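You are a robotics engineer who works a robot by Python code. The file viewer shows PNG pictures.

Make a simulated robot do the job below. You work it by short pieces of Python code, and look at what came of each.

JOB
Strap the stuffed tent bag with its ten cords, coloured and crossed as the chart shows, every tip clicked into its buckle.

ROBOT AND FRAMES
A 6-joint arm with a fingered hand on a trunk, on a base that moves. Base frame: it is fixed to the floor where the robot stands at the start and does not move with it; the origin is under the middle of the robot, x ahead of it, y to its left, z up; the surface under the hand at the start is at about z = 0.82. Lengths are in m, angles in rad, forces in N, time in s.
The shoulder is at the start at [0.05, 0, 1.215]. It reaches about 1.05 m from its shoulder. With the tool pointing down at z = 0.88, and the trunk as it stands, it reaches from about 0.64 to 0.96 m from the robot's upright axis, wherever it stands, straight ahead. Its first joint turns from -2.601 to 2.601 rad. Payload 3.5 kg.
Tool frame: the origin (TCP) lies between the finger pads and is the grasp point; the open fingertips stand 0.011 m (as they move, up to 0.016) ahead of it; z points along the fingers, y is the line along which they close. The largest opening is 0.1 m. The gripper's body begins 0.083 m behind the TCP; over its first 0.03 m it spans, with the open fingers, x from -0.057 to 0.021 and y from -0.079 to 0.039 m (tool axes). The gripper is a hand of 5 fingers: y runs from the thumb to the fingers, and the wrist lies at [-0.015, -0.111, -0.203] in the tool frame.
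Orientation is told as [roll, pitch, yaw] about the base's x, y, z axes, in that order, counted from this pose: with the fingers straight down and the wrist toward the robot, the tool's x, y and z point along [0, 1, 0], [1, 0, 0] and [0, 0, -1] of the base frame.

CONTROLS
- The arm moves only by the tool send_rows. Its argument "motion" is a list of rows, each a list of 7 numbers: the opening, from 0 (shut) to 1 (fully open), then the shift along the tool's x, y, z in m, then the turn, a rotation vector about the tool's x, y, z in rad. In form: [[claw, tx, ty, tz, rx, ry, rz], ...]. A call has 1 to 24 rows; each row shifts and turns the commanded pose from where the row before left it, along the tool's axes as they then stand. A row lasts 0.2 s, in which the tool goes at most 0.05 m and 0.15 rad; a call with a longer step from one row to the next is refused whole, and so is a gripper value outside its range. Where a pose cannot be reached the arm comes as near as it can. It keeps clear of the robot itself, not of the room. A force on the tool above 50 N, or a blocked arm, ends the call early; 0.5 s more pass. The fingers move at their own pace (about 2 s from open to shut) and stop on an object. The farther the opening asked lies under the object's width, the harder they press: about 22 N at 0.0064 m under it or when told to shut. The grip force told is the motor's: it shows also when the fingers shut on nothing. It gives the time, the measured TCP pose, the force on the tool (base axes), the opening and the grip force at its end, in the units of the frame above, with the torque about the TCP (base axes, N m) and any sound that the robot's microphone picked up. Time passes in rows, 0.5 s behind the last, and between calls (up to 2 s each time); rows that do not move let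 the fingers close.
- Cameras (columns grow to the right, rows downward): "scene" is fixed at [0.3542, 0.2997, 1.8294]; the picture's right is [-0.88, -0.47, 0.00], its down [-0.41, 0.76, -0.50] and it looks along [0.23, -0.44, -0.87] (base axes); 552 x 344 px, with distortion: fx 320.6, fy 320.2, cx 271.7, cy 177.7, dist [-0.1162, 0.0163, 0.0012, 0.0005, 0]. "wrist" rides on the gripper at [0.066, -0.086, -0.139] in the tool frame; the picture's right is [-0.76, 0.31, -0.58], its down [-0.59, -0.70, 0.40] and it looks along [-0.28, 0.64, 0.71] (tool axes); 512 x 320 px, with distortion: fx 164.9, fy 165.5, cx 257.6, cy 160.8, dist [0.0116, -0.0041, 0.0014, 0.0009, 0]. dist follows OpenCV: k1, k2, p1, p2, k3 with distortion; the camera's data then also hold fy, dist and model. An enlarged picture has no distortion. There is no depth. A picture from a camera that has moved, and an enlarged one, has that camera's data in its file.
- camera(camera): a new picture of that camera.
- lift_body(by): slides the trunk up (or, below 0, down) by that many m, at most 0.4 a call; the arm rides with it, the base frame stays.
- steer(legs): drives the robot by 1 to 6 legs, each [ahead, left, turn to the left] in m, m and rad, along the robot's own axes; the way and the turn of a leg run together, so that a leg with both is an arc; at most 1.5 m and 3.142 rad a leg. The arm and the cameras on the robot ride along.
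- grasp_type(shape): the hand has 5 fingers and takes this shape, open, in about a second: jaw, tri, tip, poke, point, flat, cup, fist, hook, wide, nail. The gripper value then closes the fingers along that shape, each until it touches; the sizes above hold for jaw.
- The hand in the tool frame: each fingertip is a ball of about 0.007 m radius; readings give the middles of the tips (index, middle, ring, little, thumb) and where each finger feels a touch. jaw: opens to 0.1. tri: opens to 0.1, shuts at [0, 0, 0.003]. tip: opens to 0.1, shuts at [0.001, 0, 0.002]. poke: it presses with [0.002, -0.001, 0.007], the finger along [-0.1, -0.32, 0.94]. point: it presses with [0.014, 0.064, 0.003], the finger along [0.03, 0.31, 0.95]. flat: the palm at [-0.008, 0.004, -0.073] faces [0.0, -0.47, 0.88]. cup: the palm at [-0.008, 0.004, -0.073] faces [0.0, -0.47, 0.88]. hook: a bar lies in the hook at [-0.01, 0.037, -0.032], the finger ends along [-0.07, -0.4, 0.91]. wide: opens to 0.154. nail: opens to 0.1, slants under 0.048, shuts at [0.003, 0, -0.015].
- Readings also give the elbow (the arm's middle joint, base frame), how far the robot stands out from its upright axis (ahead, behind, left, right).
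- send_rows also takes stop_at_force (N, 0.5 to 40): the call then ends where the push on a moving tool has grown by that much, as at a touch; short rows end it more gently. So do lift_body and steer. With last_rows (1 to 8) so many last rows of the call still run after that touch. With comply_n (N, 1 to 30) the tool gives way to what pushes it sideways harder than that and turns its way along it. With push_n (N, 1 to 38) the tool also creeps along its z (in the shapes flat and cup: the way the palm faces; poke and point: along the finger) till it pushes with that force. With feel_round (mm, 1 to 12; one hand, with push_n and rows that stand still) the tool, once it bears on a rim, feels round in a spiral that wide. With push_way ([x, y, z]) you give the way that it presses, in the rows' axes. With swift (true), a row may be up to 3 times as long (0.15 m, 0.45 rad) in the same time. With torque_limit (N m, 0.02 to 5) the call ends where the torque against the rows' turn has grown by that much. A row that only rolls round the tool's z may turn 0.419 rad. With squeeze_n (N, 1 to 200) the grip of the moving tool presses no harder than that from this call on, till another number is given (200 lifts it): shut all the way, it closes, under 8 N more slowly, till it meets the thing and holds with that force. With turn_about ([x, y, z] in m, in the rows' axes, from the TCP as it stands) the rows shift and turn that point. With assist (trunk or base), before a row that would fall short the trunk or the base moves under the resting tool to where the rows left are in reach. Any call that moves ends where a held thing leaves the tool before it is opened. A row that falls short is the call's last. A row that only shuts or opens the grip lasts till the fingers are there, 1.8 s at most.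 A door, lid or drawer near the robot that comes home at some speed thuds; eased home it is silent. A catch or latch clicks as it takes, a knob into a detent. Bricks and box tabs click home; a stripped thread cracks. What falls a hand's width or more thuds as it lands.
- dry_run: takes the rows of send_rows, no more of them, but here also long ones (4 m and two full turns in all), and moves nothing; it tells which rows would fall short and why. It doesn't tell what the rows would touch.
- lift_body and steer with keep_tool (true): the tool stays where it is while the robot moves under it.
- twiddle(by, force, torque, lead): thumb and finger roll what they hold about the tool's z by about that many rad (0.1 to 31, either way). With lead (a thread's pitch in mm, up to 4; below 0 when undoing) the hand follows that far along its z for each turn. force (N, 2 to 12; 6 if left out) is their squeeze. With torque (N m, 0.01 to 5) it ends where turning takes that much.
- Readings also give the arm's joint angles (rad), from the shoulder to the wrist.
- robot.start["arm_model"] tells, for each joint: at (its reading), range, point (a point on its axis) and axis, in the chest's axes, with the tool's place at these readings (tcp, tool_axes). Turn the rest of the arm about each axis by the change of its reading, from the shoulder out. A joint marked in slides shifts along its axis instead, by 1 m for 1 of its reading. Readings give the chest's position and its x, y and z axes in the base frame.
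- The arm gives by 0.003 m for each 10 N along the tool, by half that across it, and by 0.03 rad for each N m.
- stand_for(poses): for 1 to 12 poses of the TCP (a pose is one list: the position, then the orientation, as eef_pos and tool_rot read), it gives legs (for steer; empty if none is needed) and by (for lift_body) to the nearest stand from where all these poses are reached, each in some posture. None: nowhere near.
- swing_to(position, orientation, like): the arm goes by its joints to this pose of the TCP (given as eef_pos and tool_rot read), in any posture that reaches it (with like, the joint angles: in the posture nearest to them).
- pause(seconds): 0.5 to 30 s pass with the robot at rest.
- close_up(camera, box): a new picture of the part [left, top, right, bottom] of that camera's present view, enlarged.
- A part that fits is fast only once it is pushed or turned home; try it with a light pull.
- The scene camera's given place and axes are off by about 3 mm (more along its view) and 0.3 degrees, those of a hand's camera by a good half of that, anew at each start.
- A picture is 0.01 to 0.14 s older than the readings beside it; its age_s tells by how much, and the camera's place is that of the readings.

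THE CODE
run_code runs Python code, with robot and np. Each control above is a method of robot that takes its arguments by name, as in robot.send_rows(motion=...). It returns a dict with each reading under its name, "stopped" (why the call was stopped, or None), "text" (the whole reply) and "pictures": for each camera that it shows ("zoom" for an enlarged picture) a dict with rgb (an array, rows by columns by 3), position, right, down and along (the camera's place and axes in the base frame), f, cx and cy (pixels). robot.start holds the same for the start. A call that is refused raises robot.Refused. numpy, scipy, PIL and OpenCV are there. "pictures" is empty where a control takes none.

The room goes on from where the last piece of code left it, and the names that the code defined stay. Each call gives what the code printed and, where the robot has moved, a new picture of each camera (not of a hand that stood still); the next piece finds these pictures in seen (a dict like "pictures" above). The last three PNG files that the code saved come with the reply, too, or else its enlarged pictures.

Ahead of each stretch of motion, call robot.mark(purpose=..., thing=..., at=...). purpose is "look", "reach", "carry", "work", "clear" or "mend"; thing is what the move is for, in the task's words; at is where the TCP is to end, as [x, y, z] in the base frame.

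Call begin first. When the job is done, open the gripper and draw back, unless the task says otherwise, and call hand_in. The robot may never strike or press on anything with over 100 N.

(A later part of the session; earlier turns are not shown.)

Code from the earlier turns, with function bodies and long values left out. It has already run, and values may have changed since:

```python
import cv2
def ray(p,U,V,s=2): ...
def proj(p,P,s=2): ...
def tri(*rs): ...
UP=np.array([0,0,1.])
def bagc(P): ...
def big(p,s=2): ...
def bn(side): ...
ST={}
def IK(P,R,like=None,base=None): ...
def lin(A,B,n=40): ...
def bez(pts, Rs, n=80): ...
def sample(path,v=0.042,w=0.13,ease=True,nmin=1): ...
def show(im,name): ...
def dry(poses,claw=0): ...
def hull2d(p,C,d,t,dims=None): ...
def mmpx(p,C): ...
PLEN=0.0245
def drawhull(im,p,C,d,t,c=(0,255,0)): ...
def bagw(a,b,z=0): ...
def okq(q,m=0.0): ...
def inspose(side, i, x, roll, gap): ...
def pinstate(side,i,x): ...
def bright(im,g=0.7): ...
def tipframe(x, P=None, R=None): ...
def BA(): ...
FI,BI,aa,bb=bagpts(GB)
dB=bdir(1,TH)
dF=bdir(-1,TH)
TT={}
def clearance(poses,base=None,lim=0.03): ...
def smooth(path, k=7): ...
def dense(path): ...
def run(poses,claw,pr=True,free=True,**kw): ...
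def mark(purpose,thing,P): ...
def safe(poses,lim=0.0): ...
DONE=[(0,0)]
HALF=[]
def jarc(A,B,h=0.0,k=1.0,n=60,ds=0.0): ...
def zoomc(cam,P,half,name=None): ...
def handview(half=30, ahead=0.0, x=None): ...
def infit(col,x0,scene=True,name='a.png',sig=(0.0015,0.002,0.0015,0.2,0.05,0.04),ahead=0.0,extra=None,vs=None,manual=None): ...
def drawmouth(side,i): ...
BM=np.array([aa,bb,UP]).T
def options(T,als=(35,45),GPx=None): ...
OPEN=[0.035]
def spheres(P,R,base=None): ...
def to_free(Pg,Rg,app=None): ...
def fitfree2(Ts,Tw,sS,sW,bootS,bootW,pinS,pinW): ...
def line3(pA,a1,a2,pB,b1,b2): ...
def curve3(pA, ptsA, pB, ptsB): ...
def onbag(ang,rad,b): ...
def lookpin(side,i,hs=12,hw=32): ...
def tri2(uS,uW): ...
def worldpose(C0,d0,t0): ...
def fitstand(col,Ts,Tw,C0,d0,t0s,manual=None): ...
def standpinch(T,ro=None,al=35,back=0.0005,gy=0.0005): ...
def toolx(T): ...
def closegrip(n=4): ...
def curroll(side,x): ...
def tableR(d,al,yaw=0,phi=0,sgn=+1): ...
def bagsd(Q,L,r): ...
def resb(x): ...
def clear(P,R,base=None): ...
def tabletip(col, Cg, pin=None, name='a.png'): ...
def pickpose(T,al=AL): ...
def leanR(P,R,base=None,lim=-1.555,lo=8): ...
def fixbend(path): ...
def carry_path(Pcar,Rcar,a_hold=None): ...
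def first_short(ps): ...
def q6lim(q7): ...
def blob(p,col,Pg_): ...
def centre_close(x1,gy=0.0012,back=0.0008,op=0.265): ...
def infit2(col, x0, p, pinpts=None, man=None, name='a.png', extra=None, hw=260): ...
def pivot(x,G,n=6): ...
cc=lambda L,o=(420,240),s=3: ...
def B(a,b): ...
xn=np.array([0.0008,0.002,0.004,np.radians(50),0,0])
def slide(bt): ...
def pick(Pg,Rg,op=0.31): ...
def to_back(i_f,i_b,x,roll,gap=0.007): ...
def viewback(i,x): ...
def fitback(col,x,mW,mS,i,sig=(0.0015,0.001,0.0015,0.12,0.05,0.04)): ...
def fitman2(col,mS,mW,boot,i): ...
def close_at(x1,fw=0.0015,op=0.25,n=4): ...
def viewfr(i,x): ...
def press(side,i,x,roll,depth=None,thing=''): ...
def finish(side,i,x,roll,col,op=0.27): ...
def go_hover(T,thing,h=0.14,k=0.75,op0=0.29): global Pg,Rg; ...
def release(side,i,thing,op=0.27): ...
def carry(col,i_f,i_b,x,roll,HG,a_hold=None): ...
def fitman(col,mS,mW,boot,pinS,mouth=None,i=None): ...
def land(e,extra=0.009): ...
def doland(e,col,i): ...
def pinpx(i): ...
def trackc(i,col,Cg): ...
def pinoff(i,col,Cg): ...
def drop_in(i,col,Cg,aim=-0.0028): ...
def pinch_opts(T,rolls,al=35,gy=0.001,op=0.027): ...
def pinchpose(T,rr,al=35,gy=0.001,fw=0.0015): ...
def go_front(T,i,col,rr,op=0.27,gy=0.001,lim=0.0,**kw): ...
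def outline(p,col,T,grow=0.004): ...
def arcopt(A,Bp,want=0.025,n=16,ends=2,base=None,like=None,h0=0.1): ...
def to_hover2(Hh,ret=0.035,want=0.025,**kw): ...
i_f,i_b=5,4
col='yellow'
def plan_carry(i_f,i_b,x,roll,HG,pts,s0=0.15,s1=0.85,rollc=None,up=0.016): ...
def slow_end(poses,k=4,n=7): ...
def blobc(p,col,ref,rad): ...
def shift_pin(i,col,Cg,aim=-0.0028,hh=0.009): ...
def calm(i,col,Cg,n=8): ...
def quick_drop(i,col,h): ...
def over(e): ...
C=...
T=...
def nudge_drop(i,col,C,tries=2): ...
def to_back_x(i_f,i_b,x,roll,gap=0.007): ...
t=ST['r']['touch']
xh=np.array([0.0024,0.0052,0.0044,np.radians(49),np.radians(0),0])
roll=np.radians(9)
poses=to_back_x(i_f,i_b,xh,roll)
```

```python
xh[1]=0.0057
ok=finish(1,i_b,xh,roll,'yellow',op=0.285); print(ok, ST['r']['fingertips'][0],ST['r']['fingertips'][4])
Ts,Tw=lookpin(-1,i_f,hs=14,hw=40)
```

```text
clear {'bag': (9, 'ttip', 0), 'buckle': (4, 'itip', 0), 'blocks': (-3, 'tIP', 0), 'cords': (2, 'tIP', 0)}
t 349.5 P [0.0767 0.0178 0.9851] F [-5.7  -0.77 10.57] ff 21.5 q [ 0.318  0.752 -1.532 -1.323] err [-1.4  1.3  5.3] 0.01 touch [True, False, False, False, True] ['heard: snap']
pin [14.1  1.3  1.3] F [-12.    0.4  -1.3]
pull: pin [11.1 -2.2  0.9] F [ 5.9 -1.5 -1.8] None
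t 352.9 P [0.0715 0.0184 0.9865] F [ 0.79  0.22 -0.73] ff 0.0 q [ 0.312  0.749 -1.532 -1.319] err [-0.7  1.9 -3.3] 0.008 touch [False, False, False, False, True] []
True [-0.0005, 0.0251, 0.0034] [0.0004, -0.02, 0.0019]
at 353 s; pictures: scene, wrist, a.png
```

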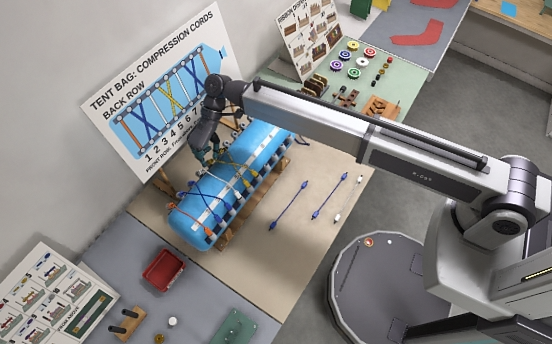

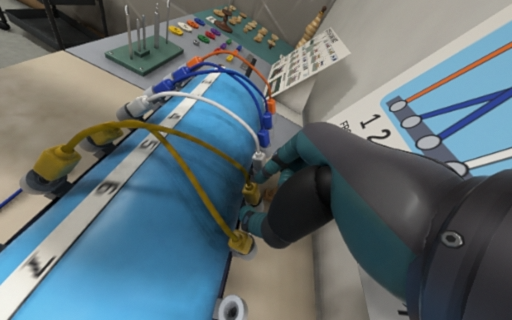

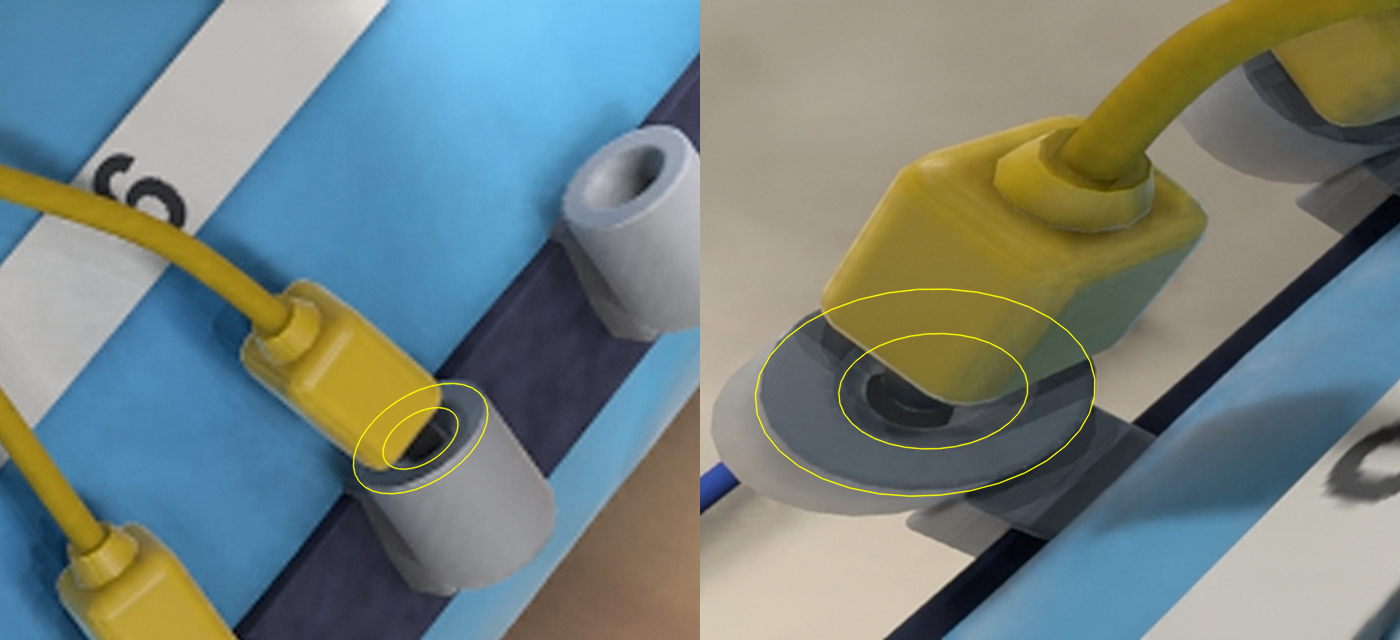

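```python
T=fitman2('yellow',[(240,352),(244,340),(292,283),(305,279),(345,302),(395,340),(437,380),(441,400),(420,432),(395,465),(378,471),(335,440),(285,400),(250,368)],
 [(821,303),(835,275),(870,220),(902,170),(920,157),(970,140),(1020,125),(1065,115),(1165,170),(1205,205),(1206,228),(1170,280),(1125,340),(1070,368),(1020,392),(970,405),(930,398),(870,355)],((272,320),(1108,160)),i_f)
pinch_opts(T,(-15,-8,0,8,15),op=0.027)
```

```text
res mm 0.13 C [-0.0711 -0.0166  0.9898] d [-0.3901 -0.2682 -0.8808] t [-0.9147  0.2231  0.3371] off [-0.6  0.1 -0.2  0.1]
pin [ 4.5  0.1 -0.2] tilt 16.7
block roll 13.0
-15 [-0.02  1.53  0.    0.08  0.64 -1.29 -2.1 ] True clear {'bag': (10, 'ttip', 0), 'buckle': (11, 'itip', 0), 'blocks': (7, 'itip', 0)}
-8 [-0.05  1.53  0.    0.07  0.56 -1.19 -1.99] True clear {'bag': (13, 'ttip', 0), 'buckle': (11, 'itip', 0), 'blocks': (6, 'itip', 0)}
0 [-0.09  1.54  0.    0.05  0.44 -1.09 -1.84] True clear {'bag': (11, 'itip', 0), 'buckle': (11, 'itip', 0), 'blocks': (6, 'itip', 0)}
8 [-0.14  1.53  0.    0.04  0.3  -1.   -1.66] True clear {'bag': (9, 'itip', 0), 'buckle': (11, 'itip', 0), 'blocks': (5, 'imid', 0), 'cords': (13, 'imid', 0)}
15 [-0.19  1.53  0.    0.04  0.15 -0.94 -1.49] True clear {'bag': (7, 'itip', 0), 'buckle': (12, 'itip', 0), 'blocks': (0, 'imid', 0), 'cords': (8, 'imid', 0)}
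at 353 s; pictures: a.png
```

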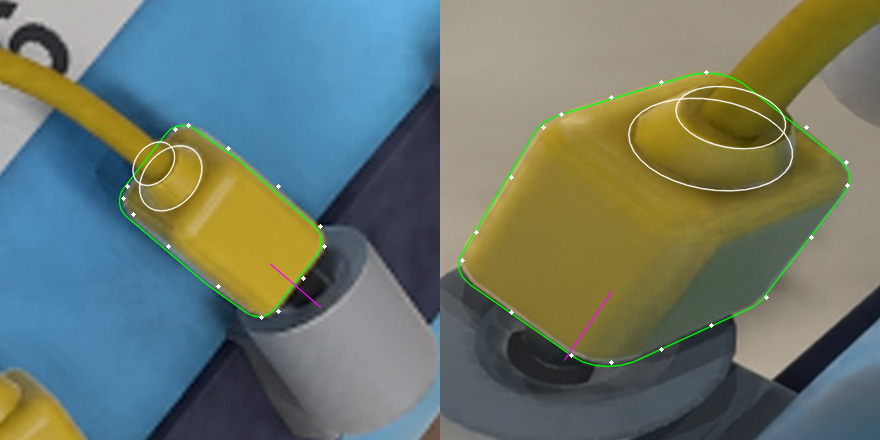

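```python
x0=go_front(T,i_f,col,4,op=0.25,gy=0.0022,lim=-0.001); print(ST['r']['fingertips'][0],ST['r']['fingertips'][4])
```

```text
n 13 bad [] min [ 1.535  0.032  0.354 -1.558 -1.758] max [ 1.661  0.313  0.743 -1.04  -1.297] maxstep 0.1
clear {'bag': (10, 'itip', 12), 'buckle': (12, 'itip', 12), 'blocks': (7, 'itip', 10), 'cords': (15, 'imid', 12)}
would fall short: row 1 (row 1: the arm would meet the robot's body; short by 0.014 m and 0.0 rad; another posture of the arm reaches the last pose; with assist the robot looks for a place from which the rows are in reach)
[-0.0005, 0.0251, 0.0034] [0.0004, -0.02, 0.0019]
at 353 s; pictures: scene, wrist
```

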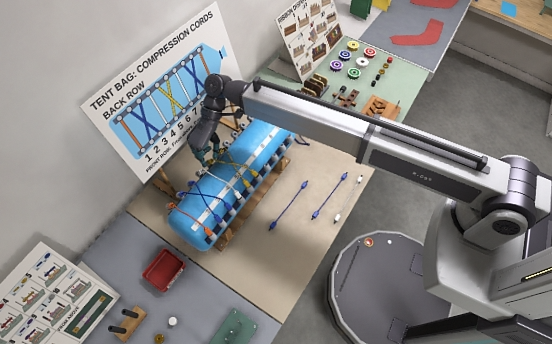

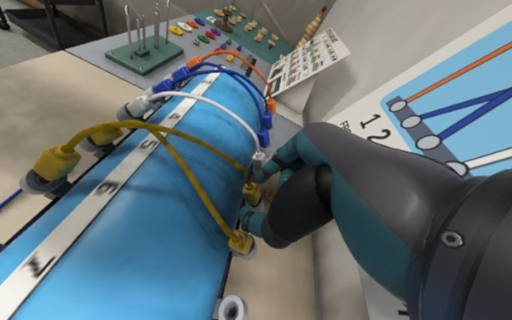

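```python
def go_front(T,i,col,rr,op=0.27,gy=0.002,lim=0.0,**kw):
    Pg,Rg=pinchpose(T,rr,gy=gy,**kw); OPEN[0]=op/10; poses=fixbend(to_free(Pg,Rg))
    if safe(poses,lim):
        mark('reach','%s tip standing in front buckle %d'%(col,i+1),Pg)
        r=run(poses,[op]*len(poses))
        x0=toolx(T); print(x0[:3]*1000,np.degrees(x0[3:]),r['fingertips'][0],r['fingertips'][4]); viewfr(i,x0); return x0
x0=go_front(T,i_f,col,4,op=0.25,gy=0.0022,lim=-0.001)
```

```text
n 13 bad [] min [ 1.535  0.032  0.354 -1.522 -1.758] max [ 1.661  0.304  0.743 -1.04  -1.297] maxstep 0.1
clear {'bag': (10, 'itip', 12), 'buckle': (12, 'itip', 12), 'blocks': (7, 'itip', 10), 'cords': (15, 'ttip', 0)}
t 356.1 P [-0.0723 -0.0177  0.9922] F [ 0.2 -0.2  1.5] ff 0.0 q [ 0.049  0.375 -1.044 -1.766] err [0.1 0.7 0.5] 0.008 touch [] []
[-0.2702  1.9859  2.0455] [145.0772  -0.0702   9.1742] [0.0017, 0.0199, 0.0034] [-0.0006, -0.0197, 0.0039]
at 356 s; pictures: scene, wrist, a.png
```

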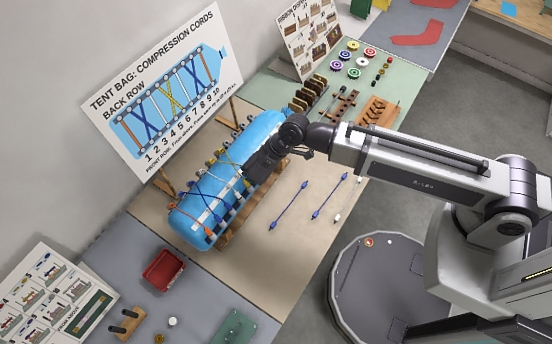

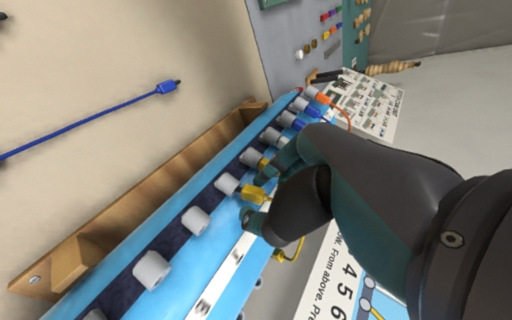

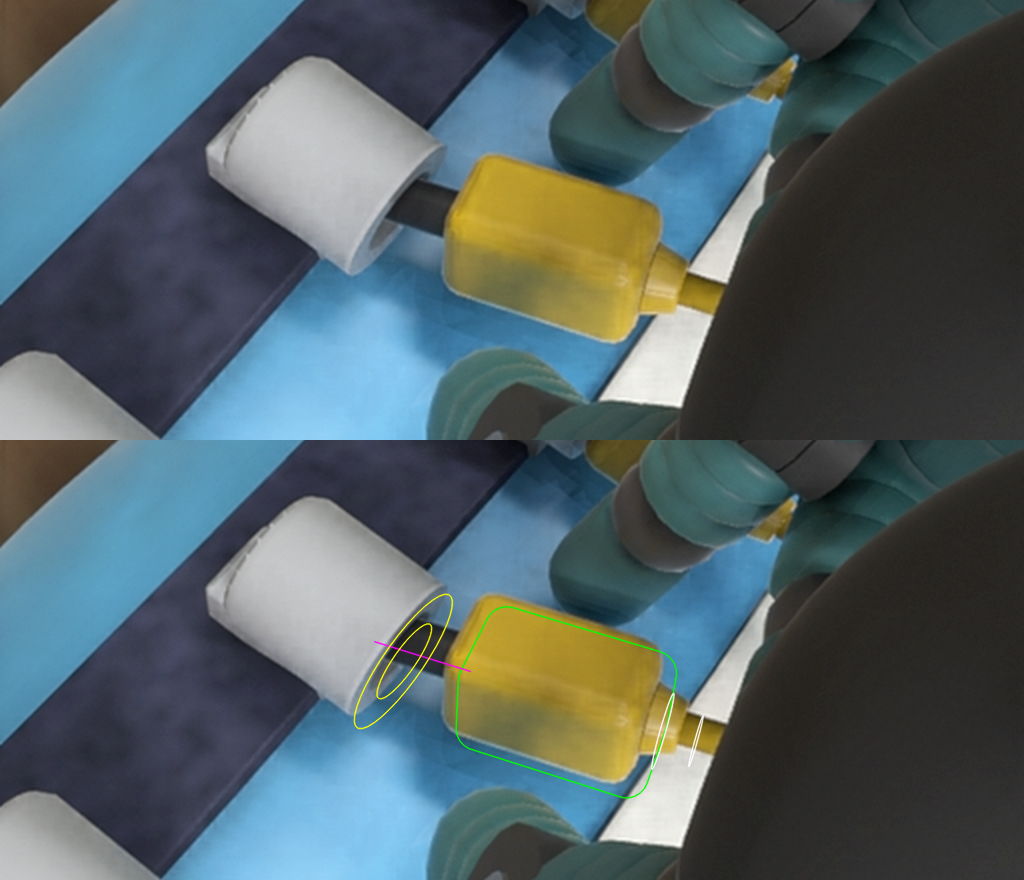

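```python
def close_fit(x0,i,col,man=None):
    x1=x0.copy(); x1[:3]+=tipframe(x0,np.zeros(3),np.eye(3))[1]*0.0016
    r=closegrip(); t=r['touch']; x1[1]=(t[0][1]+t[4][1])/2; x1[5]=0.03; print(r['fingertips'][0],r['fingertips'][4])
    p=viewfr(i,x1)
    if col=='white': return x1,p
    xf=infit(col,x1,vs=[p],sig=(0.002,0.0006,0.002,0.06,0.12,0.1),name='b.png',extra=drawmouth(-1,i)); print(pinstate(-1,i,xf),np.degrees(curroll(-1,xf)),tipframe(xf)[1]@np.array([dF,bn(-1),bb]).T); return xf,p
xf,p=close_fit(x0,i_f,col)
```

```text
t 358.8 P [-0.0723 -0.0175  0.9924] F [0.19 0.01 0.25] ff 22.2 q [ 0.049  0.377 -1.044 -1.765] err [0.1 0.6 0.5] 0.005 touch [True, False, False, False, True] []
touch ([0.0014, 0.0106, 0.003], [-0.0001, -0.0026, 0.0034])
[0.0007, 0.0131, 0.0032] [-0.0001, -0.0071, 0.0018]
fit rms 1.22 pts [(37, 15)] off [-0.  0.]
in hand [1.2 4.5 3.2] [144.6   2.9   2.3] pin [21.2  3.3 17.3]
[ 6.1271 -0.2841  1.1086] 5.86190464230949 [ 0.9416 -0.1077 -0.3189]
at 359 s; pictures: scene, wrist, a.png, b.png
```

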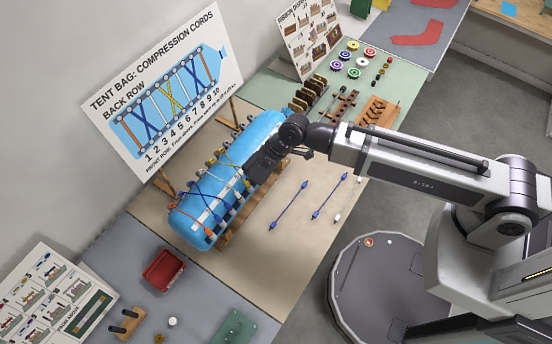

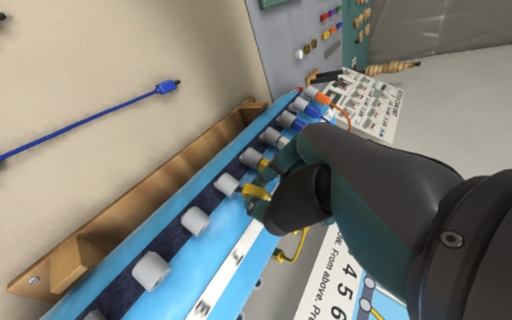

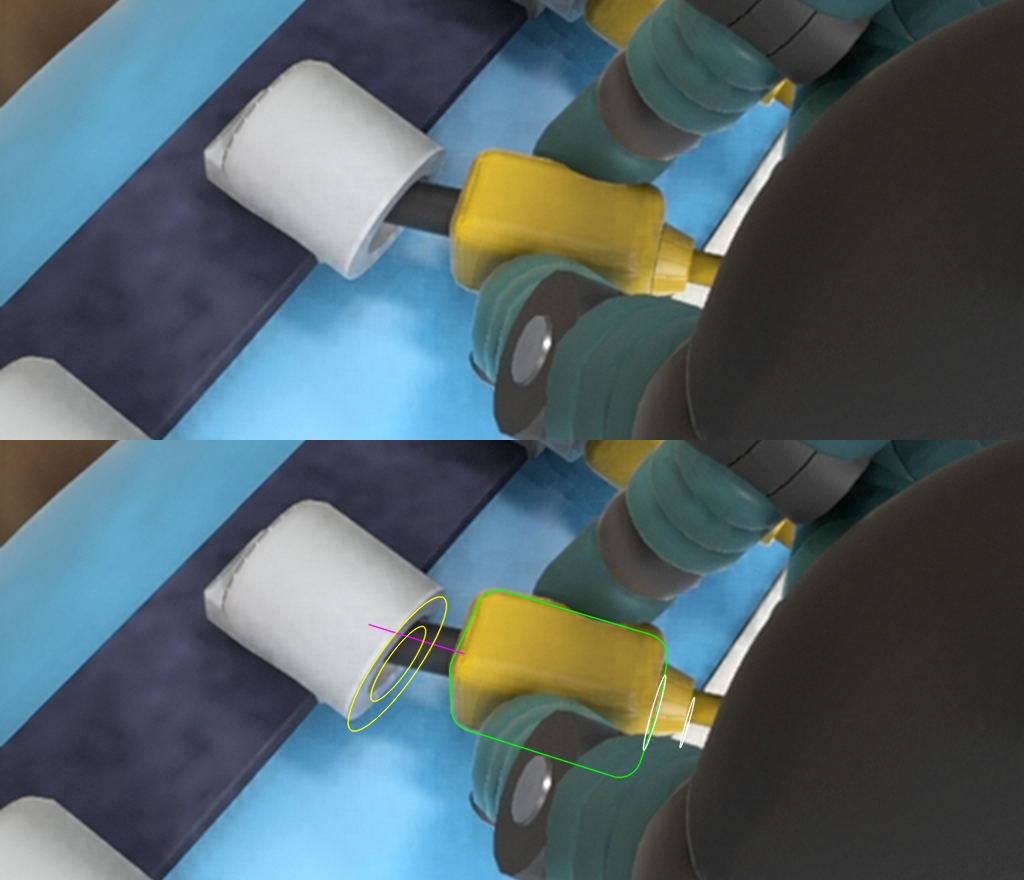

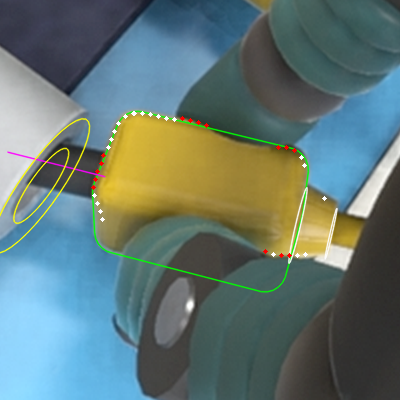

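```python
xf[4]=np.radians(5); OPEN[0]=0.02
print(IK(*inspose(-1,i_f,xf,np.radians(8),-0.0205)))
ok=finish(-1,i_f,xf,np.radians(8),col,op=0.3); print(ok)
if ok: HALF.clear(); DONE.append((i_f,i_b))
p=viewfr(i_f,xf)
```

```text
[-0.0133  1.4791  0.      0.0411  0.669  -1.0051 -1.6998]
clear {'bag': (8, 'itip', 0), 'buckle': (7, 'itip', 0)}
t 361.1 P [-0.0752 -0.0285  0.9835] F [ 7.96  0.17 12.01] ff 21.6 q [ 0.042  0.677 -1.002 -1.7  ] err [ 1.8 -1.1  4.7] 0.011 touch [True, False, False, False, True] ['heard: snap']
pin [15.5  0.6 -0.7] F [-14.4  -0.8   1. ]
pull: pin [11.3 -0.3 -2.2] F [ 3.3  0.8 -1.4] None
t 363.9 P [-0.0718 -0.0282  0.9897] F [-0.54  0.11 -1.65] ff 0.0 q [ 0.045  0.665 -1.021 -1.688] err [-1.3 -0.6 -0.4] 0.004 touch [] []
True
at 364 s; pictures: scene, wrist, a.png
```

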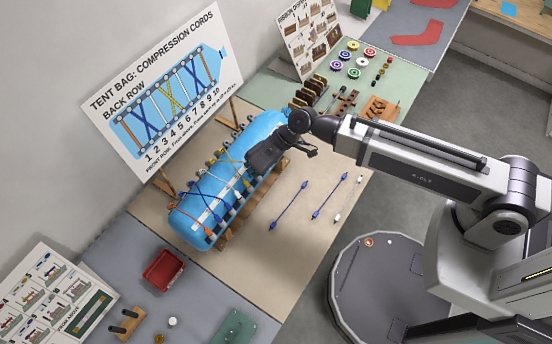

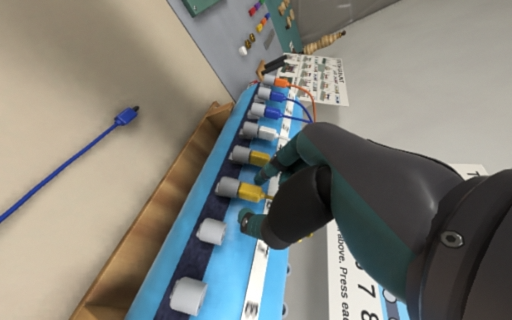

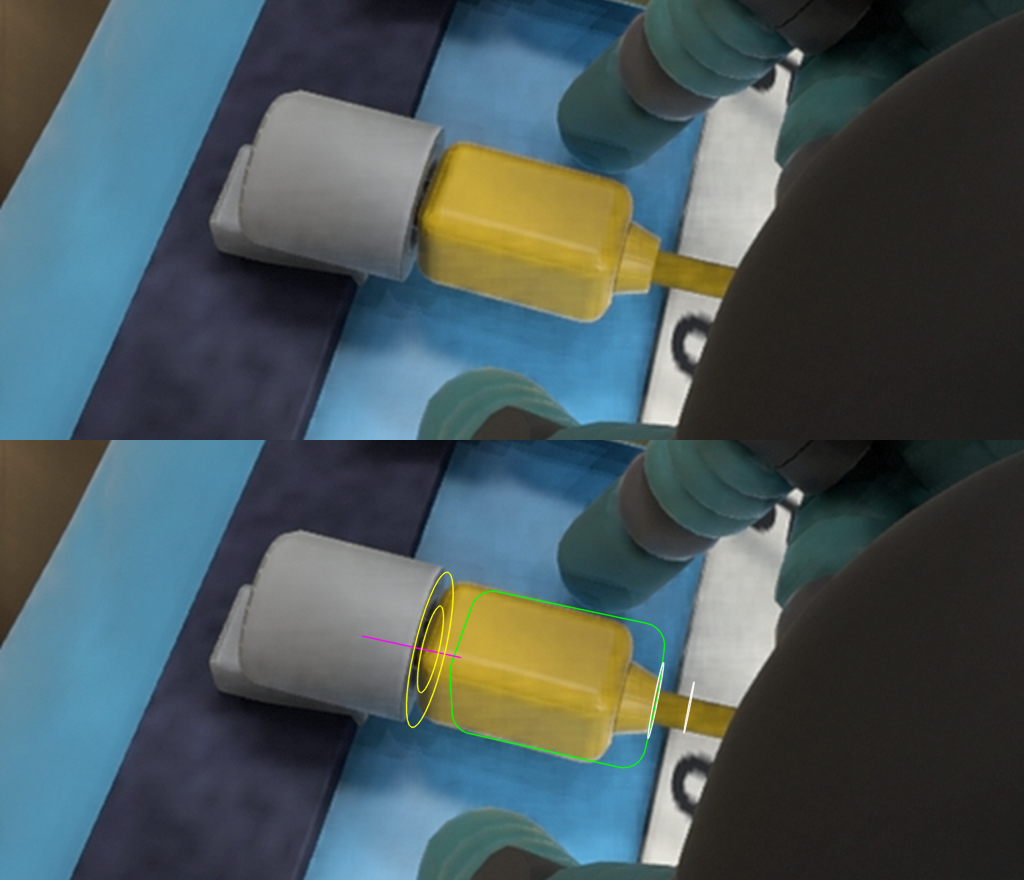

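```python
qb0=np.array([-0.2,1.55,0,0.3,0.7,-1.3,-1.1]); qp0=np.array([-0.8,1.1,0,0.05,-1,-1.4,0.9]); qf0=np.array([-0.3,1.5,0,0.1,0.3,-1,-1.3])
for a_,b_ in((-0.70,-0.45),(-0.725,-0.45),(-0.70,-0.5),(-0.725,-0.5),(-0.70,-0.55),(-0.725,-0.55),(-0.74,-0.5)):
    bs=B(a_,b_); o=[]
    for k in('W1','B2','B1'):
        q=IK(*pickpose(TT[k]),like=qp0,base=bs); o.append((k,float(q[3].round(3)),float(q[5].round(2)),bool(okq(q))))
    for ib,rd in((6,18),(8,18),(7,9),(9,18)):
        q=IK(*inspose(1,ib,xn,np.radians(rd),-0.0195),like=qb0,base=bs); o.append((ib+1,float(q[3].round(3)),float(q[5].round(2)),bool(okq(q))))
    print(a_,b_,o)
```

```text
-0.7 -0.45 [('W1', -0.043, -1.44, False), ('B2', 0.006, -1.45, True), ('B1', 0.14, -1.49, True), (7, 0.298, -1.26, True), (9, 0.277, -1.35, True), (8, 0.309, -1.41, True), (10, 0.271, -1.39, True)]
-0.725 -0.45 [('W1', -0.031, -1.41, False), ('B2', 0.02, -1.43, True), ('B1', 0.155, -1.46, True), (7, 0.322, -1.27, True), (9, 0.302, -1.35, True), (8, 0.333, -1.42, False), (10, 0.295, -1.39, True)]
-0.7 -0.5 [('W1', -0.006, -1.51, False), ('B2', 0.042, -1.52, True), ('B1', 0.177, -1.54, True), (7, 0.314, -1.22, True), (9, 0.287, -1.3, True), (8, 0.323, -1.37, True), (10, 0.278, -1.34, True)]
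-0.725 -0.5 [('W1', 0.005, -1.48, True), ('B2', 0.055, -1.49, True), ('B1', 0.191, -1.52, True), (7, 0.337, -1.23, False), (9, 0.312, -1.31, True), (8, 0.346, -1.38, False), (10, 0.302, -1.35, True)]
-0.7 -0.55 [('W1', 0.033, -1.57, True), ('B2', 0.08, -1.58, True), ('B1', 0.215, -1.58, True), (7, 0.333, -1.18, False), (9, 0.301, -1.26, True), (8, 0.339, -1.33, False), (10, 0.288, -1.3, True)]
-0.725 -0.55 [('W1', 0.043, -1.55, True), ('B2', 0.092, -1.56, True), ('B1', 0.229, -1.56, True), (7, 0.356, -1.19, False), (9, 0.324, -1.26, True), (8, 0.363, -1.34, False), (10, 0.312, -1.3, True)]
-0.74 -0.5 [('W1', 0.012, -1.46, True), ('B2', 0.063, -1.48, True), ('B1', 0.199, -1.5, True), (7, 0.352, -1.24, False), (9, 0.326, -1.31, True), (8, 0.361, -1.38, False), (10, 0.317, -1.35, True)]
at 364 s; pictures: none, as the robot has not moved
```

```python
bt=B(-0.692,-0.535)
P0,Rc=ST['cmd']; A=(P0-Rc[:,2]*0.045+Rc[:,1]*0.002,Rc); OPEN[0]=0.03
poses=sample(lin((P0,Rc),A),v=0.02); print(safe(poses,-0.001))
ok=True
for s in(0,0.33,0.66,1):
    b_=tuple(np.array(ST['base'])*(1-s)+np.array(bt)*s); q=IK(*A,base=b_); print(q.round(3),okq(q)); ok&=bool(okq(q)) and clearance([A],base=b_)>0.015
T=TT['W1']; Pg,Rg=pickpose(T); print(IK(Pg,Rg,like=qp0,base=bt).round(3))
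p=zoomc('scene',T[0],9); im=big(p); drawhull(im,p,*T); show(im,'a.png')
if ok:
    run(poses,0.3); mark('reach','white cord for buckles 7',Pg); slide(bt)
```

```text
n 4 bad [] min [ 1.515  0.027  0.629 -1.079 -1.673] max [ 1.58   0.043  0.655 -1.033 -1.621] maxstep 0.03
clear {'bag': (17, 'itip', 0), 'buckle': (17, 'ttip', 0), 'blocks': (3, 'itip', 0), 'cords': (9, 'itip', 0)}
True
[-0.023  1.58   0.     0.027  0.629 -1.079 -1.621] True
clear {}
[-0.239  1.579  0.     0.042  0.516 -0.962 -1.408] True
clear {}
[-0.435  1.579  0.     0.079  0.379 -0.876 -1.186] True
clear {}
[-0.606  1.578  0.     0.136  0.234 -0.823 -0.969] True
clear {}
[-1.032  1.067  0.     0.018 -0.948 -1.567  1.063]
t 365.1 P [-0.0891 -0.0244  1.0308] F [0.7 0.1 1.4] ff 0.1 q [ 0.028  0.632 -1.077 -1.623] err [ 0.  -0.3 -0.2] 0.004 touch [] []
t 372.4 base [-0.691  -0.5361] -0.0001999999973333334 moved [ 0.6 -0.9 -0.4] stop None []
at 372 s; pictures: scene, wrist, a.png
```

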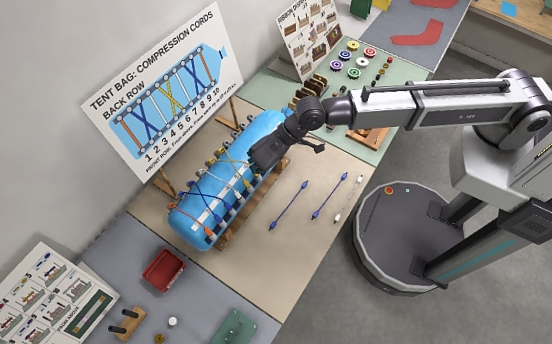

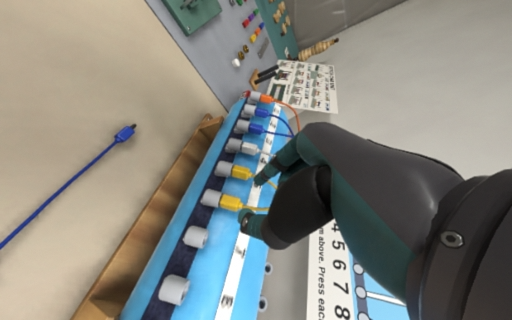

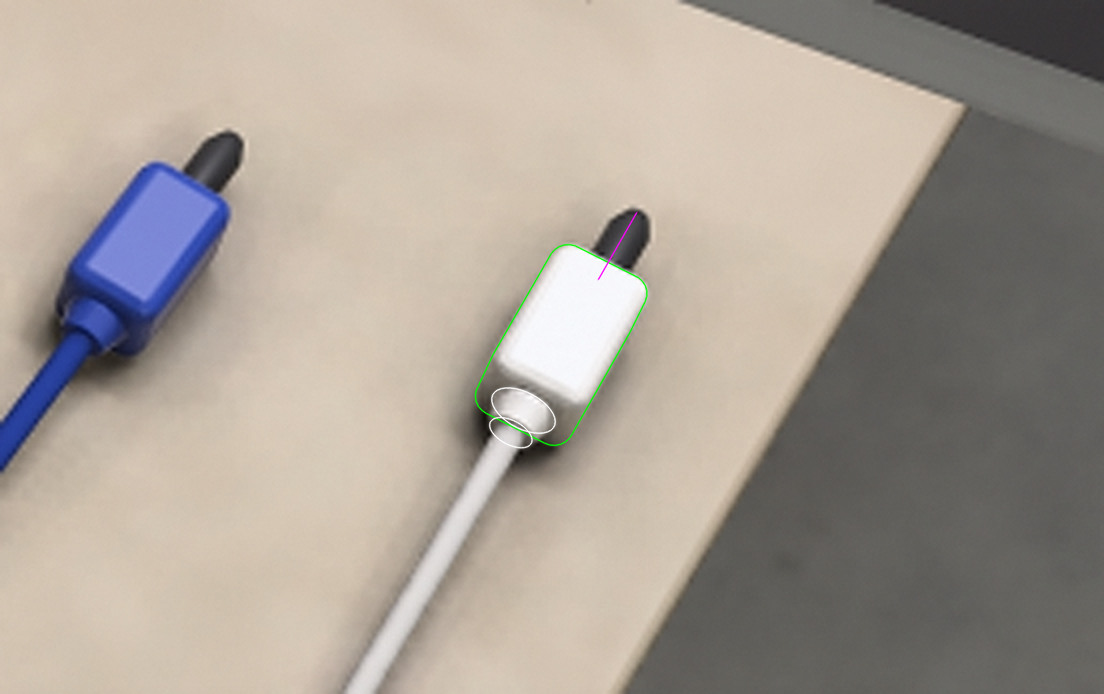

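```python
Hh=(Pg-Rg[:,2]*0.012+UP*0.014,Rg); OPEN[0]=0.031
poses=sample(smooth(dense(jarc(ST['cmd'],Hh,0.12,0.9)),5),v=0.035,w=0.14)
print([tuple(bagc(P).round(2).tolist()) for P,R in poses]); print(dry(poses+[(Pg,Rg)]))
if safe(poses,0.003):
    mark('reach','white cord for buckles 7',Pg); run(poses,[0.3]*len(poses))
    p=handview(45); im=bright(big(p),0.9); drawhull(im,p,*T); show(im,'a.png')
```

```text
[(-0.1, -0.03, 1.03), (-0.13, -0.04, 1.01), (-0.16, -0.05, 1.0), (-0.18, -0.06, 0.98), (-0.21, -0.08, 0.96), (-0.23, -0.09, 0.95), (-0.25, -0.11, 0.93), (-0.27, -0.13, 0.91), (-0.28, -0.16, 0.9), (-0.3, -0.18, 0.88), (-0.31, -0.2, 0.87), (-0.33, -0.23, 0.86), (-0.34, -0.25, 0.86), (-0.34, -0.26, 0.85), (-0.34, -0.27, 0.85)]
every row is in reach
n 15 bad [] min [ 1.114  0.016 -0.943 -1.603 -0.884] max [ 1.577  0.13   0.185 -0.852  1.032] maxstep 0.17
clear {'table': (23, 'itip', 13)}
t 375.8 P [-0.348  -0.2699  0.8533] F [ 0.  -0.7 -0.2] ff 0.0 q [ 0.016 -0.941 -1.606  1.028] err [-3.7 -0.8 -0.3] 0.004 touch [] []
at 376 s; pictures: scene, wrist, a.png
```

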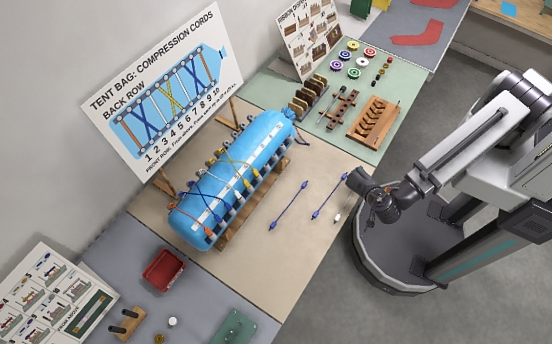

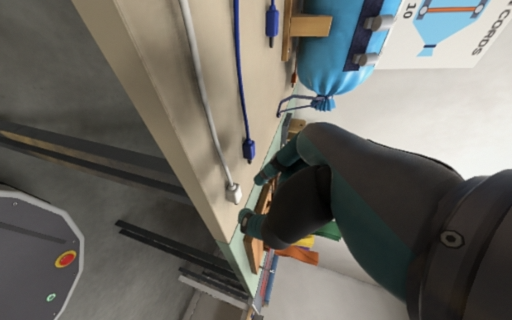

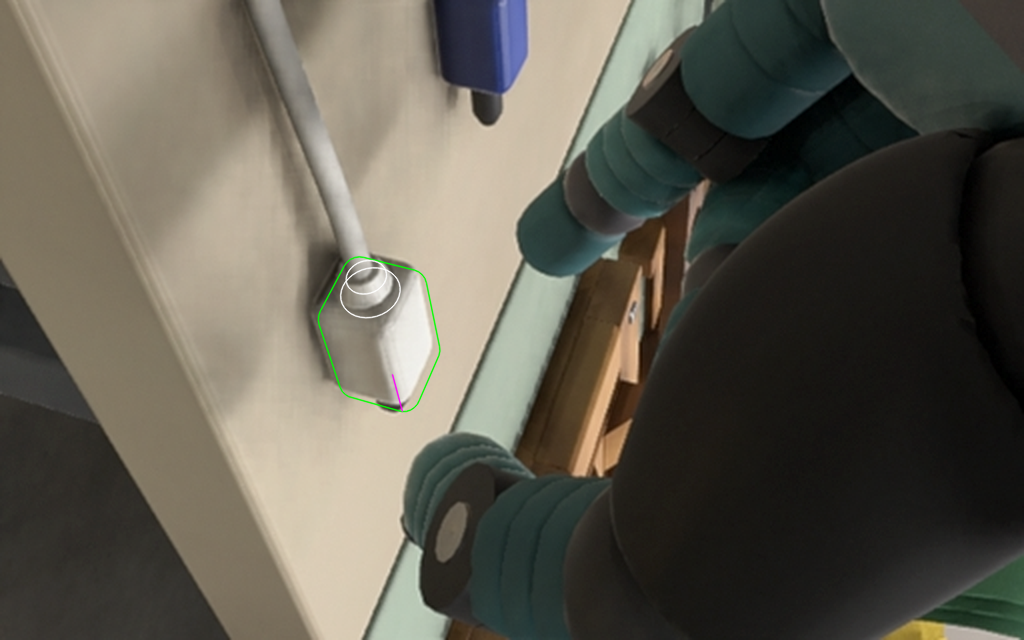

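```python
ST['cmd']=(ST['cmd'][0]+np.array([-0.0012,0,0]),ST['cmd'][1])
r=pick(Pg,Rg,op=0.30)
x0=toolx(T); t=r['touch']; x0[1]=(t[0][1]+t[4][1])/2; print(x0[:3]*1000,np.degrees(x0[3:]))
p=handview(30); im=bright(big(p),0.8); im2=im.copy(); drawhull(im2,p,*tipframe(x0)); show(np.hstack([im[100:600,250:750],im2[100:600,250:750]]),'a.png')
```

```text
t 379.9 P [-0.3435 -0.2778  0.8316] F [ 0.23 -0.15  0.6 ] ff 22.1 q [ 0.019 -0.946 -1.567  1.056] err [ 0.7  0.1 -0.3] 0.004 touch [True, False, False, False, True] []
([0.0026, 0.0123, 0.0019], [0.0008, -0.002, 0.0026]) [0.0025, 0.0163, 0.0031] [-0.0001, -0.0068, 0.0013]
[1.5848 5.15   3.7206] [50.1912 -0.0355  0.1146]
at 380 s; pictures: scene, wrist, a.png
```

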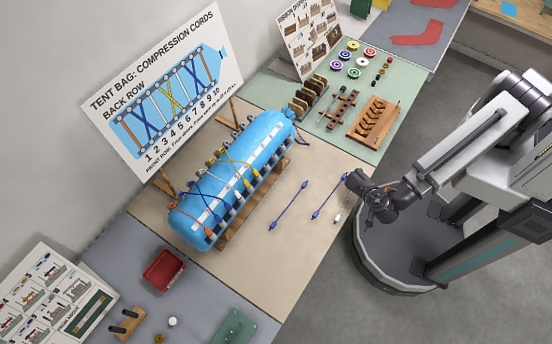

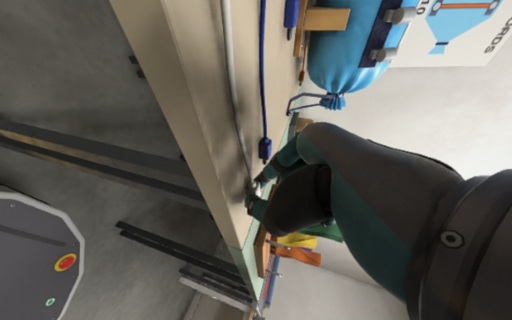

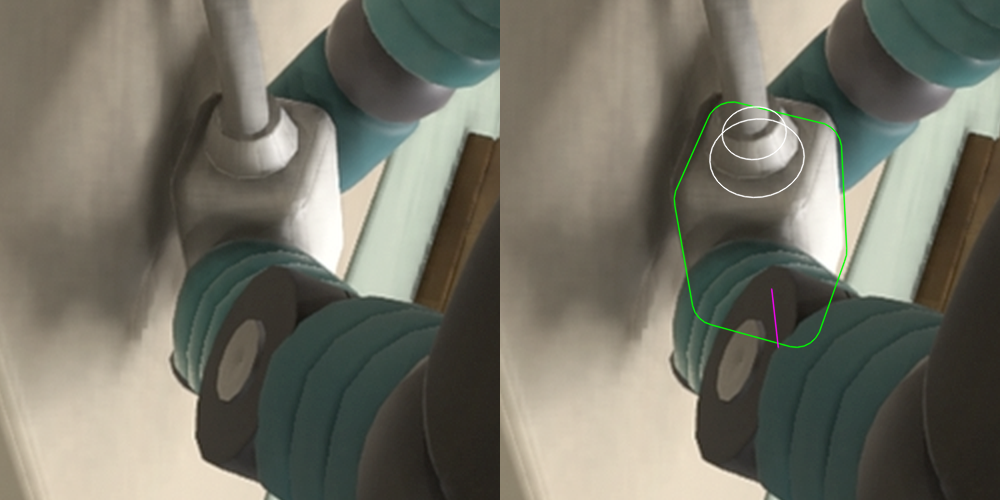

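```python
xh=np.array([0.002,0.0057,0.0037,np.radians(49),np.radians(3),0]); i_f,i_b=6,6; col='white'; roll=np.radians(18)
print(IK(*inspose(1,i_b,xh,roll,-0.0195),like=qb0).round(3))
HG=np.array([-0.088,0.045,-0.121]); OPEN[0]=0.022
poses=slow_end(plan_carry(i_f,i_b,xh,roll,HG,[(-0.335,-0.24,0.93),(-0.30,-0.16,1.07),(-0.2,-0.125,1.13)],s0=0.08,s1=0.85,up=0.014),4,7)
print(safe(poses,0)); print([tuple(bagc(P).round(3).tolist()) for P,R in poses])
```

```text
[-0.3    1.503  0.     0.322  0.746 -1.207 -0.979]
lean 8.0
n 24 bad [] min [ 1.103  0.016 -0.946 -1.742 -0.946] max [ 1.747  0.221  0.681 -1.239  1.037] maxstep 0.15
clear {'table': (19, 'itip', 0)}
True
[(-0.342, -0.271, 0.849), (-0.337, -0.256, 0.884), (-0.331, -0.244, 0.908), (-0.324, -0.232, 0.933), (-0.314, -0.218, 0.959), (-0.302, -0.206, 0.983), (-0.288, -0.193, 1.006), (-0.271, -0.18, 1.029), (-0.252, -0.17, 1.047), (-0.231, -0.159, 1.065), (-0.208, -0.15, 1.079), (-0.185, -0.142, 1.09), (-0.159, -0.135, 1.1), (-0.135, -0.129, 1.106), (-0.11, -0.125, 1.11), (-0.086, -0.121, 1.113), (-0.064, -0.118, 1.114), (-0.048, -0.117, 1.113), (-0.033, -0.116, 1.113), (-0.02, -0.115, 1.111), (-0.009, -0.114, 1.11), (-0.0, -0.114, 1.108), (0.005, -0.114, 1.107), (0.007, -0.114, 1.107)]
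at 380 s; pictures: scene, wrist
```

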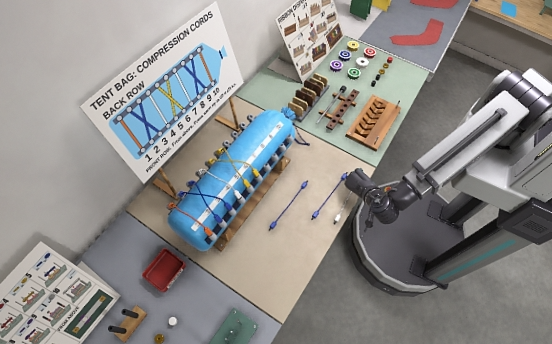

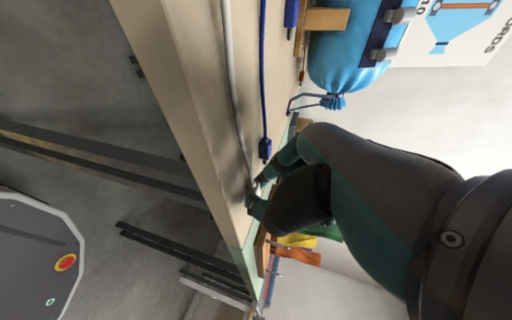

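```python
mark('carry','white cord over the bag, free pin to front buckle 7',poses[-1][0]); r=run(poses,0); print(r['touch'][0],r['touch'][4])
r=robot.pause(seconds=0.5); print(r['time_s'])
```

```text
t 385.1 P [ 0.0093 -0.1131  1.1083] F [-0.7 -0.3 -0.1] ff 22.5 q [ 0.225  0.675 -1.243 -0.939] err [2.6 0.6 1.2] 0.005 touch [True, False, False, False, True] []
[0.0017, 0.0112, 0.0035] [0.0015, -0.0032, 0.0016]
385.8
at 386 s; pictures: scene, wrist
```

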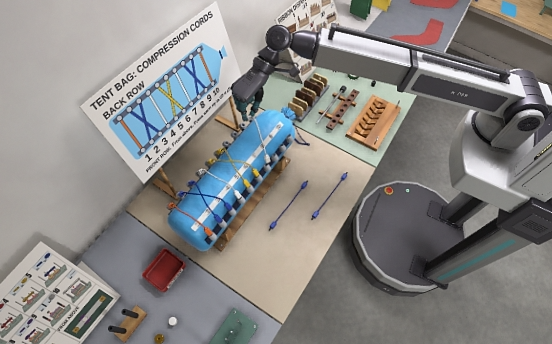

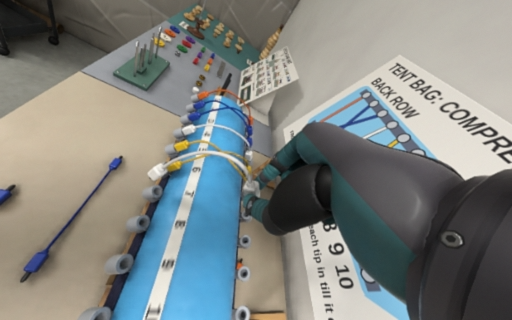

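```python
Ts,Tw=lookpin(-1,i_f,hs=14,hw=36)
```

```text
at 387 s; pictures: a.png
```

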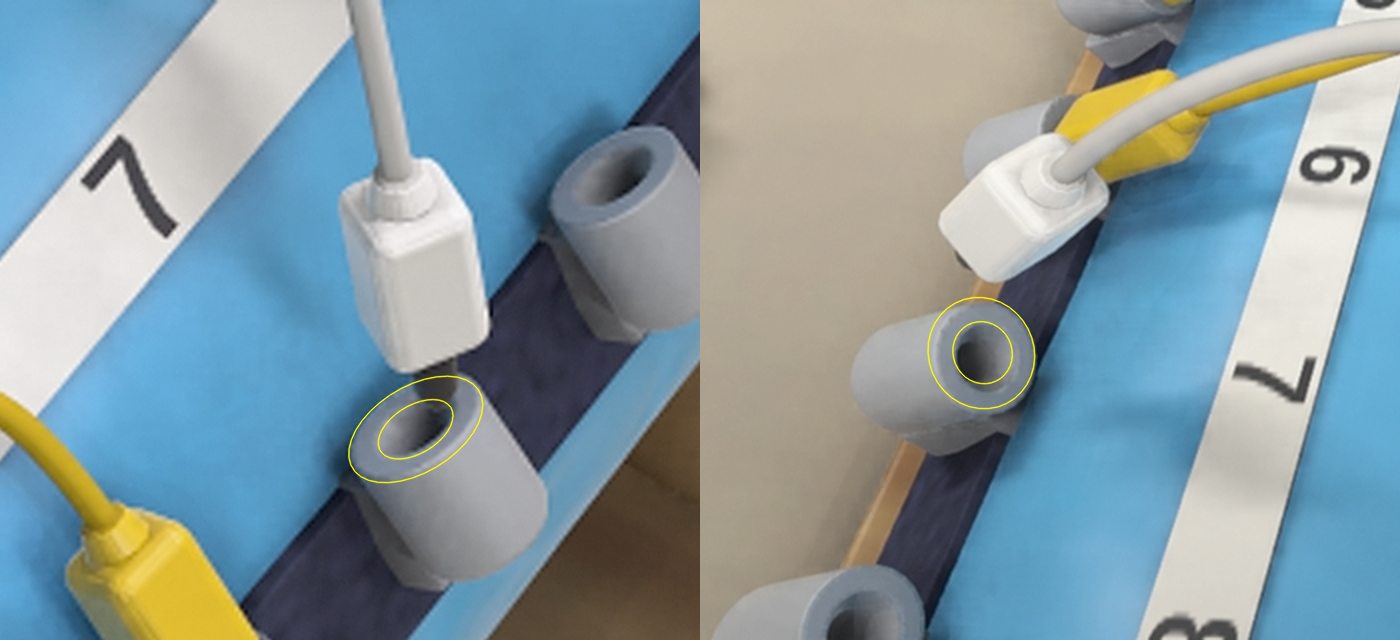

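```python
T,e2=fitman('white',[(339,205),(343,190),(375,175),(420,157),(436,163),(466,205),(476,240),(483,285),(490,325),(480,343),(445,358),(408,373),(390,365),(358,315),(346,260)],
 [(939,222),(950,200),(985,168),(1020,145),(1048,133),(1065,138),(1103,182),(1109,200),(1075,232),(1040,258),(1005,280),(985,280),(960,255)],((394,180),(1063,172)),(438,402),mouth=((415,429),(984,355)),i=i_f)
def mktmpl(T,views):
    out=[]
    for p in views:
        g=cv2.cvtColor(big(p),cv2.COLOR_RGB2LAB).astype(np.float32); q,_=hull2d(p,*T); m=np.zeros(g.shape[:2],np.uint8); cv2.fillConvexPoly(m,np.round(q).astype(np.int32),1); m=cv2.dilate(m,np.ones((7,7),np.uint8))
        x,y,w,h=cv2.boundingRect(m); out.append((g[y:y+h,x:x+w].copy(),m[y:y+h,x:x+w].astype(np.float32),proj(p,T[0])-[x,y],mmpx(p,T[0])))
    return out
def trackt(i,Cg,TM):
    Q=FI[i]-dF*0.015; vs=[zoomc('scene',Q,14),zoomc('wrist',Q,36)]; rs=[]; sc=[]
    for p,(t,m,o,mp) in zip(vs,TM):
        s=mmpx(p,Cg)/mp; g=cv2.cvtColor(big(p),cv2.COLOR_RGB2LAB).astype(np.float32); g=cv2.resize(g,None,fx=s,fy=s)
        R=np.nan_to_num(cv2.matchTemplate(g,t,cv2.TM_CCOEFF_NORMED,mask=np.dstack([m]*3)),nan=-1,posinf=-1,neginf=-1); c=proj(p,Cg)*s-o
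        yy,xx=np.mgrid[:R.shape[0],:R.shape[1]]; R[np.hypot(xx-c[0],yy-c[1])*mp>0.014]=-1; y,x=np.unravel_index(R.argmax(),R.shape); sc.append(round(float(R.max()),2)); rs.append(ray(p,*((np.array([x,y])+o)/s)))
    P,e=tri(*rs); print('match',sc,e,end=' '); return P
TM=mktmpl(T,[Ts,Tw]); TMoff=((T[0]+T[1]*PLEN-FI[i_f])@BM-e2); DH=T[1].copy()
def pinoff(i,col,Cg):
    C=trackt(i,Cg,TM); e=(C+DH*PLEN-FI[i])@BM-TMoff; print('pin-mouth',(e*1000).round(1)); return e,C
e,C=pinoff(i_f,col,T[0])
```

```text
res mm 0.11 C [-0.0805 -0.0663  1.0155] d [-0.1968  0.1028 -0.975 ] t [-0.8416  0.4924  0.2218] off [-0.2 -0.1 -0.2  0. ]
mouth [ 0.3 -0.2 -0.6] pin-mouth [-7.4  5.4 20.1] pin px [435.6532 401.4774] hang [-0.093  0.05  -0.116]
match [1.0, 1.0] [0.0, 0.0] pin-mouth [-7.4  5.4 20.1]
at 387 s; pictures: a.png
```

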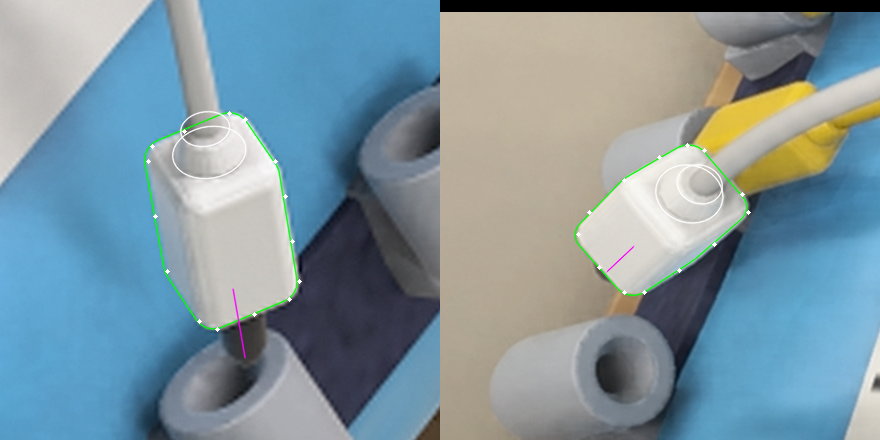

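```python
def pinoff(i,col,Cg):
    C=trackt(i,Cg,TM); e=(C+DH*PLEN-FI[i])@BM-TMoff; print('pin-mouth',(e*1000).round(1))
    if np.linalg.norm(C-Cg)>0.012: raise Exception('tracker lost')
    return e,C
print(nudge_drop(i_f,col,C))
Ts,Tw=lookpin(-1,i_f,hs=14,hw=36)
```

```text
match [1.0, 1.0] [0.0, 0.0] pin-mouth [-7.4  5.4 20.1]
t 388.8 P [ 0.0147 -0.1199  1.0931] F [ 0.2 -1.1  0.1] ff 22.7 q [ 0.227  0.684 -1.232 -0.963] err [ 1.2 -1.   0.4] 0.003 touch [True, False, False, False, True] []
match [0.61, 0.49] [0.0032, 0.0032] pin-mouth [ -7.  -11.6  13.2]
Traceback (most recent call last):
  File "code219", line 6, in <module>
    print(nudge_drop(i_f,col,C))
          ~~~~~~~~~~^^^^^^^^^^^
  File "code203", line 5, in nudge_drop
    e,C=pinoff(i,col,C)
        ~~~~~~^^^^^^^^^
  File "code219", line 4, in pinoff
    if np.linalg.norm(C-Cg)>0.012: raise Exception('tracker lost')
                                   ^^^^^^^^^^^^^^^^^^^^^^^^^^^^^^^
Exception: tracker lost
at 390 s; pictures: scene, wrist, 757_zoom.png, 760_zoom.png, 761_zoom.png
```

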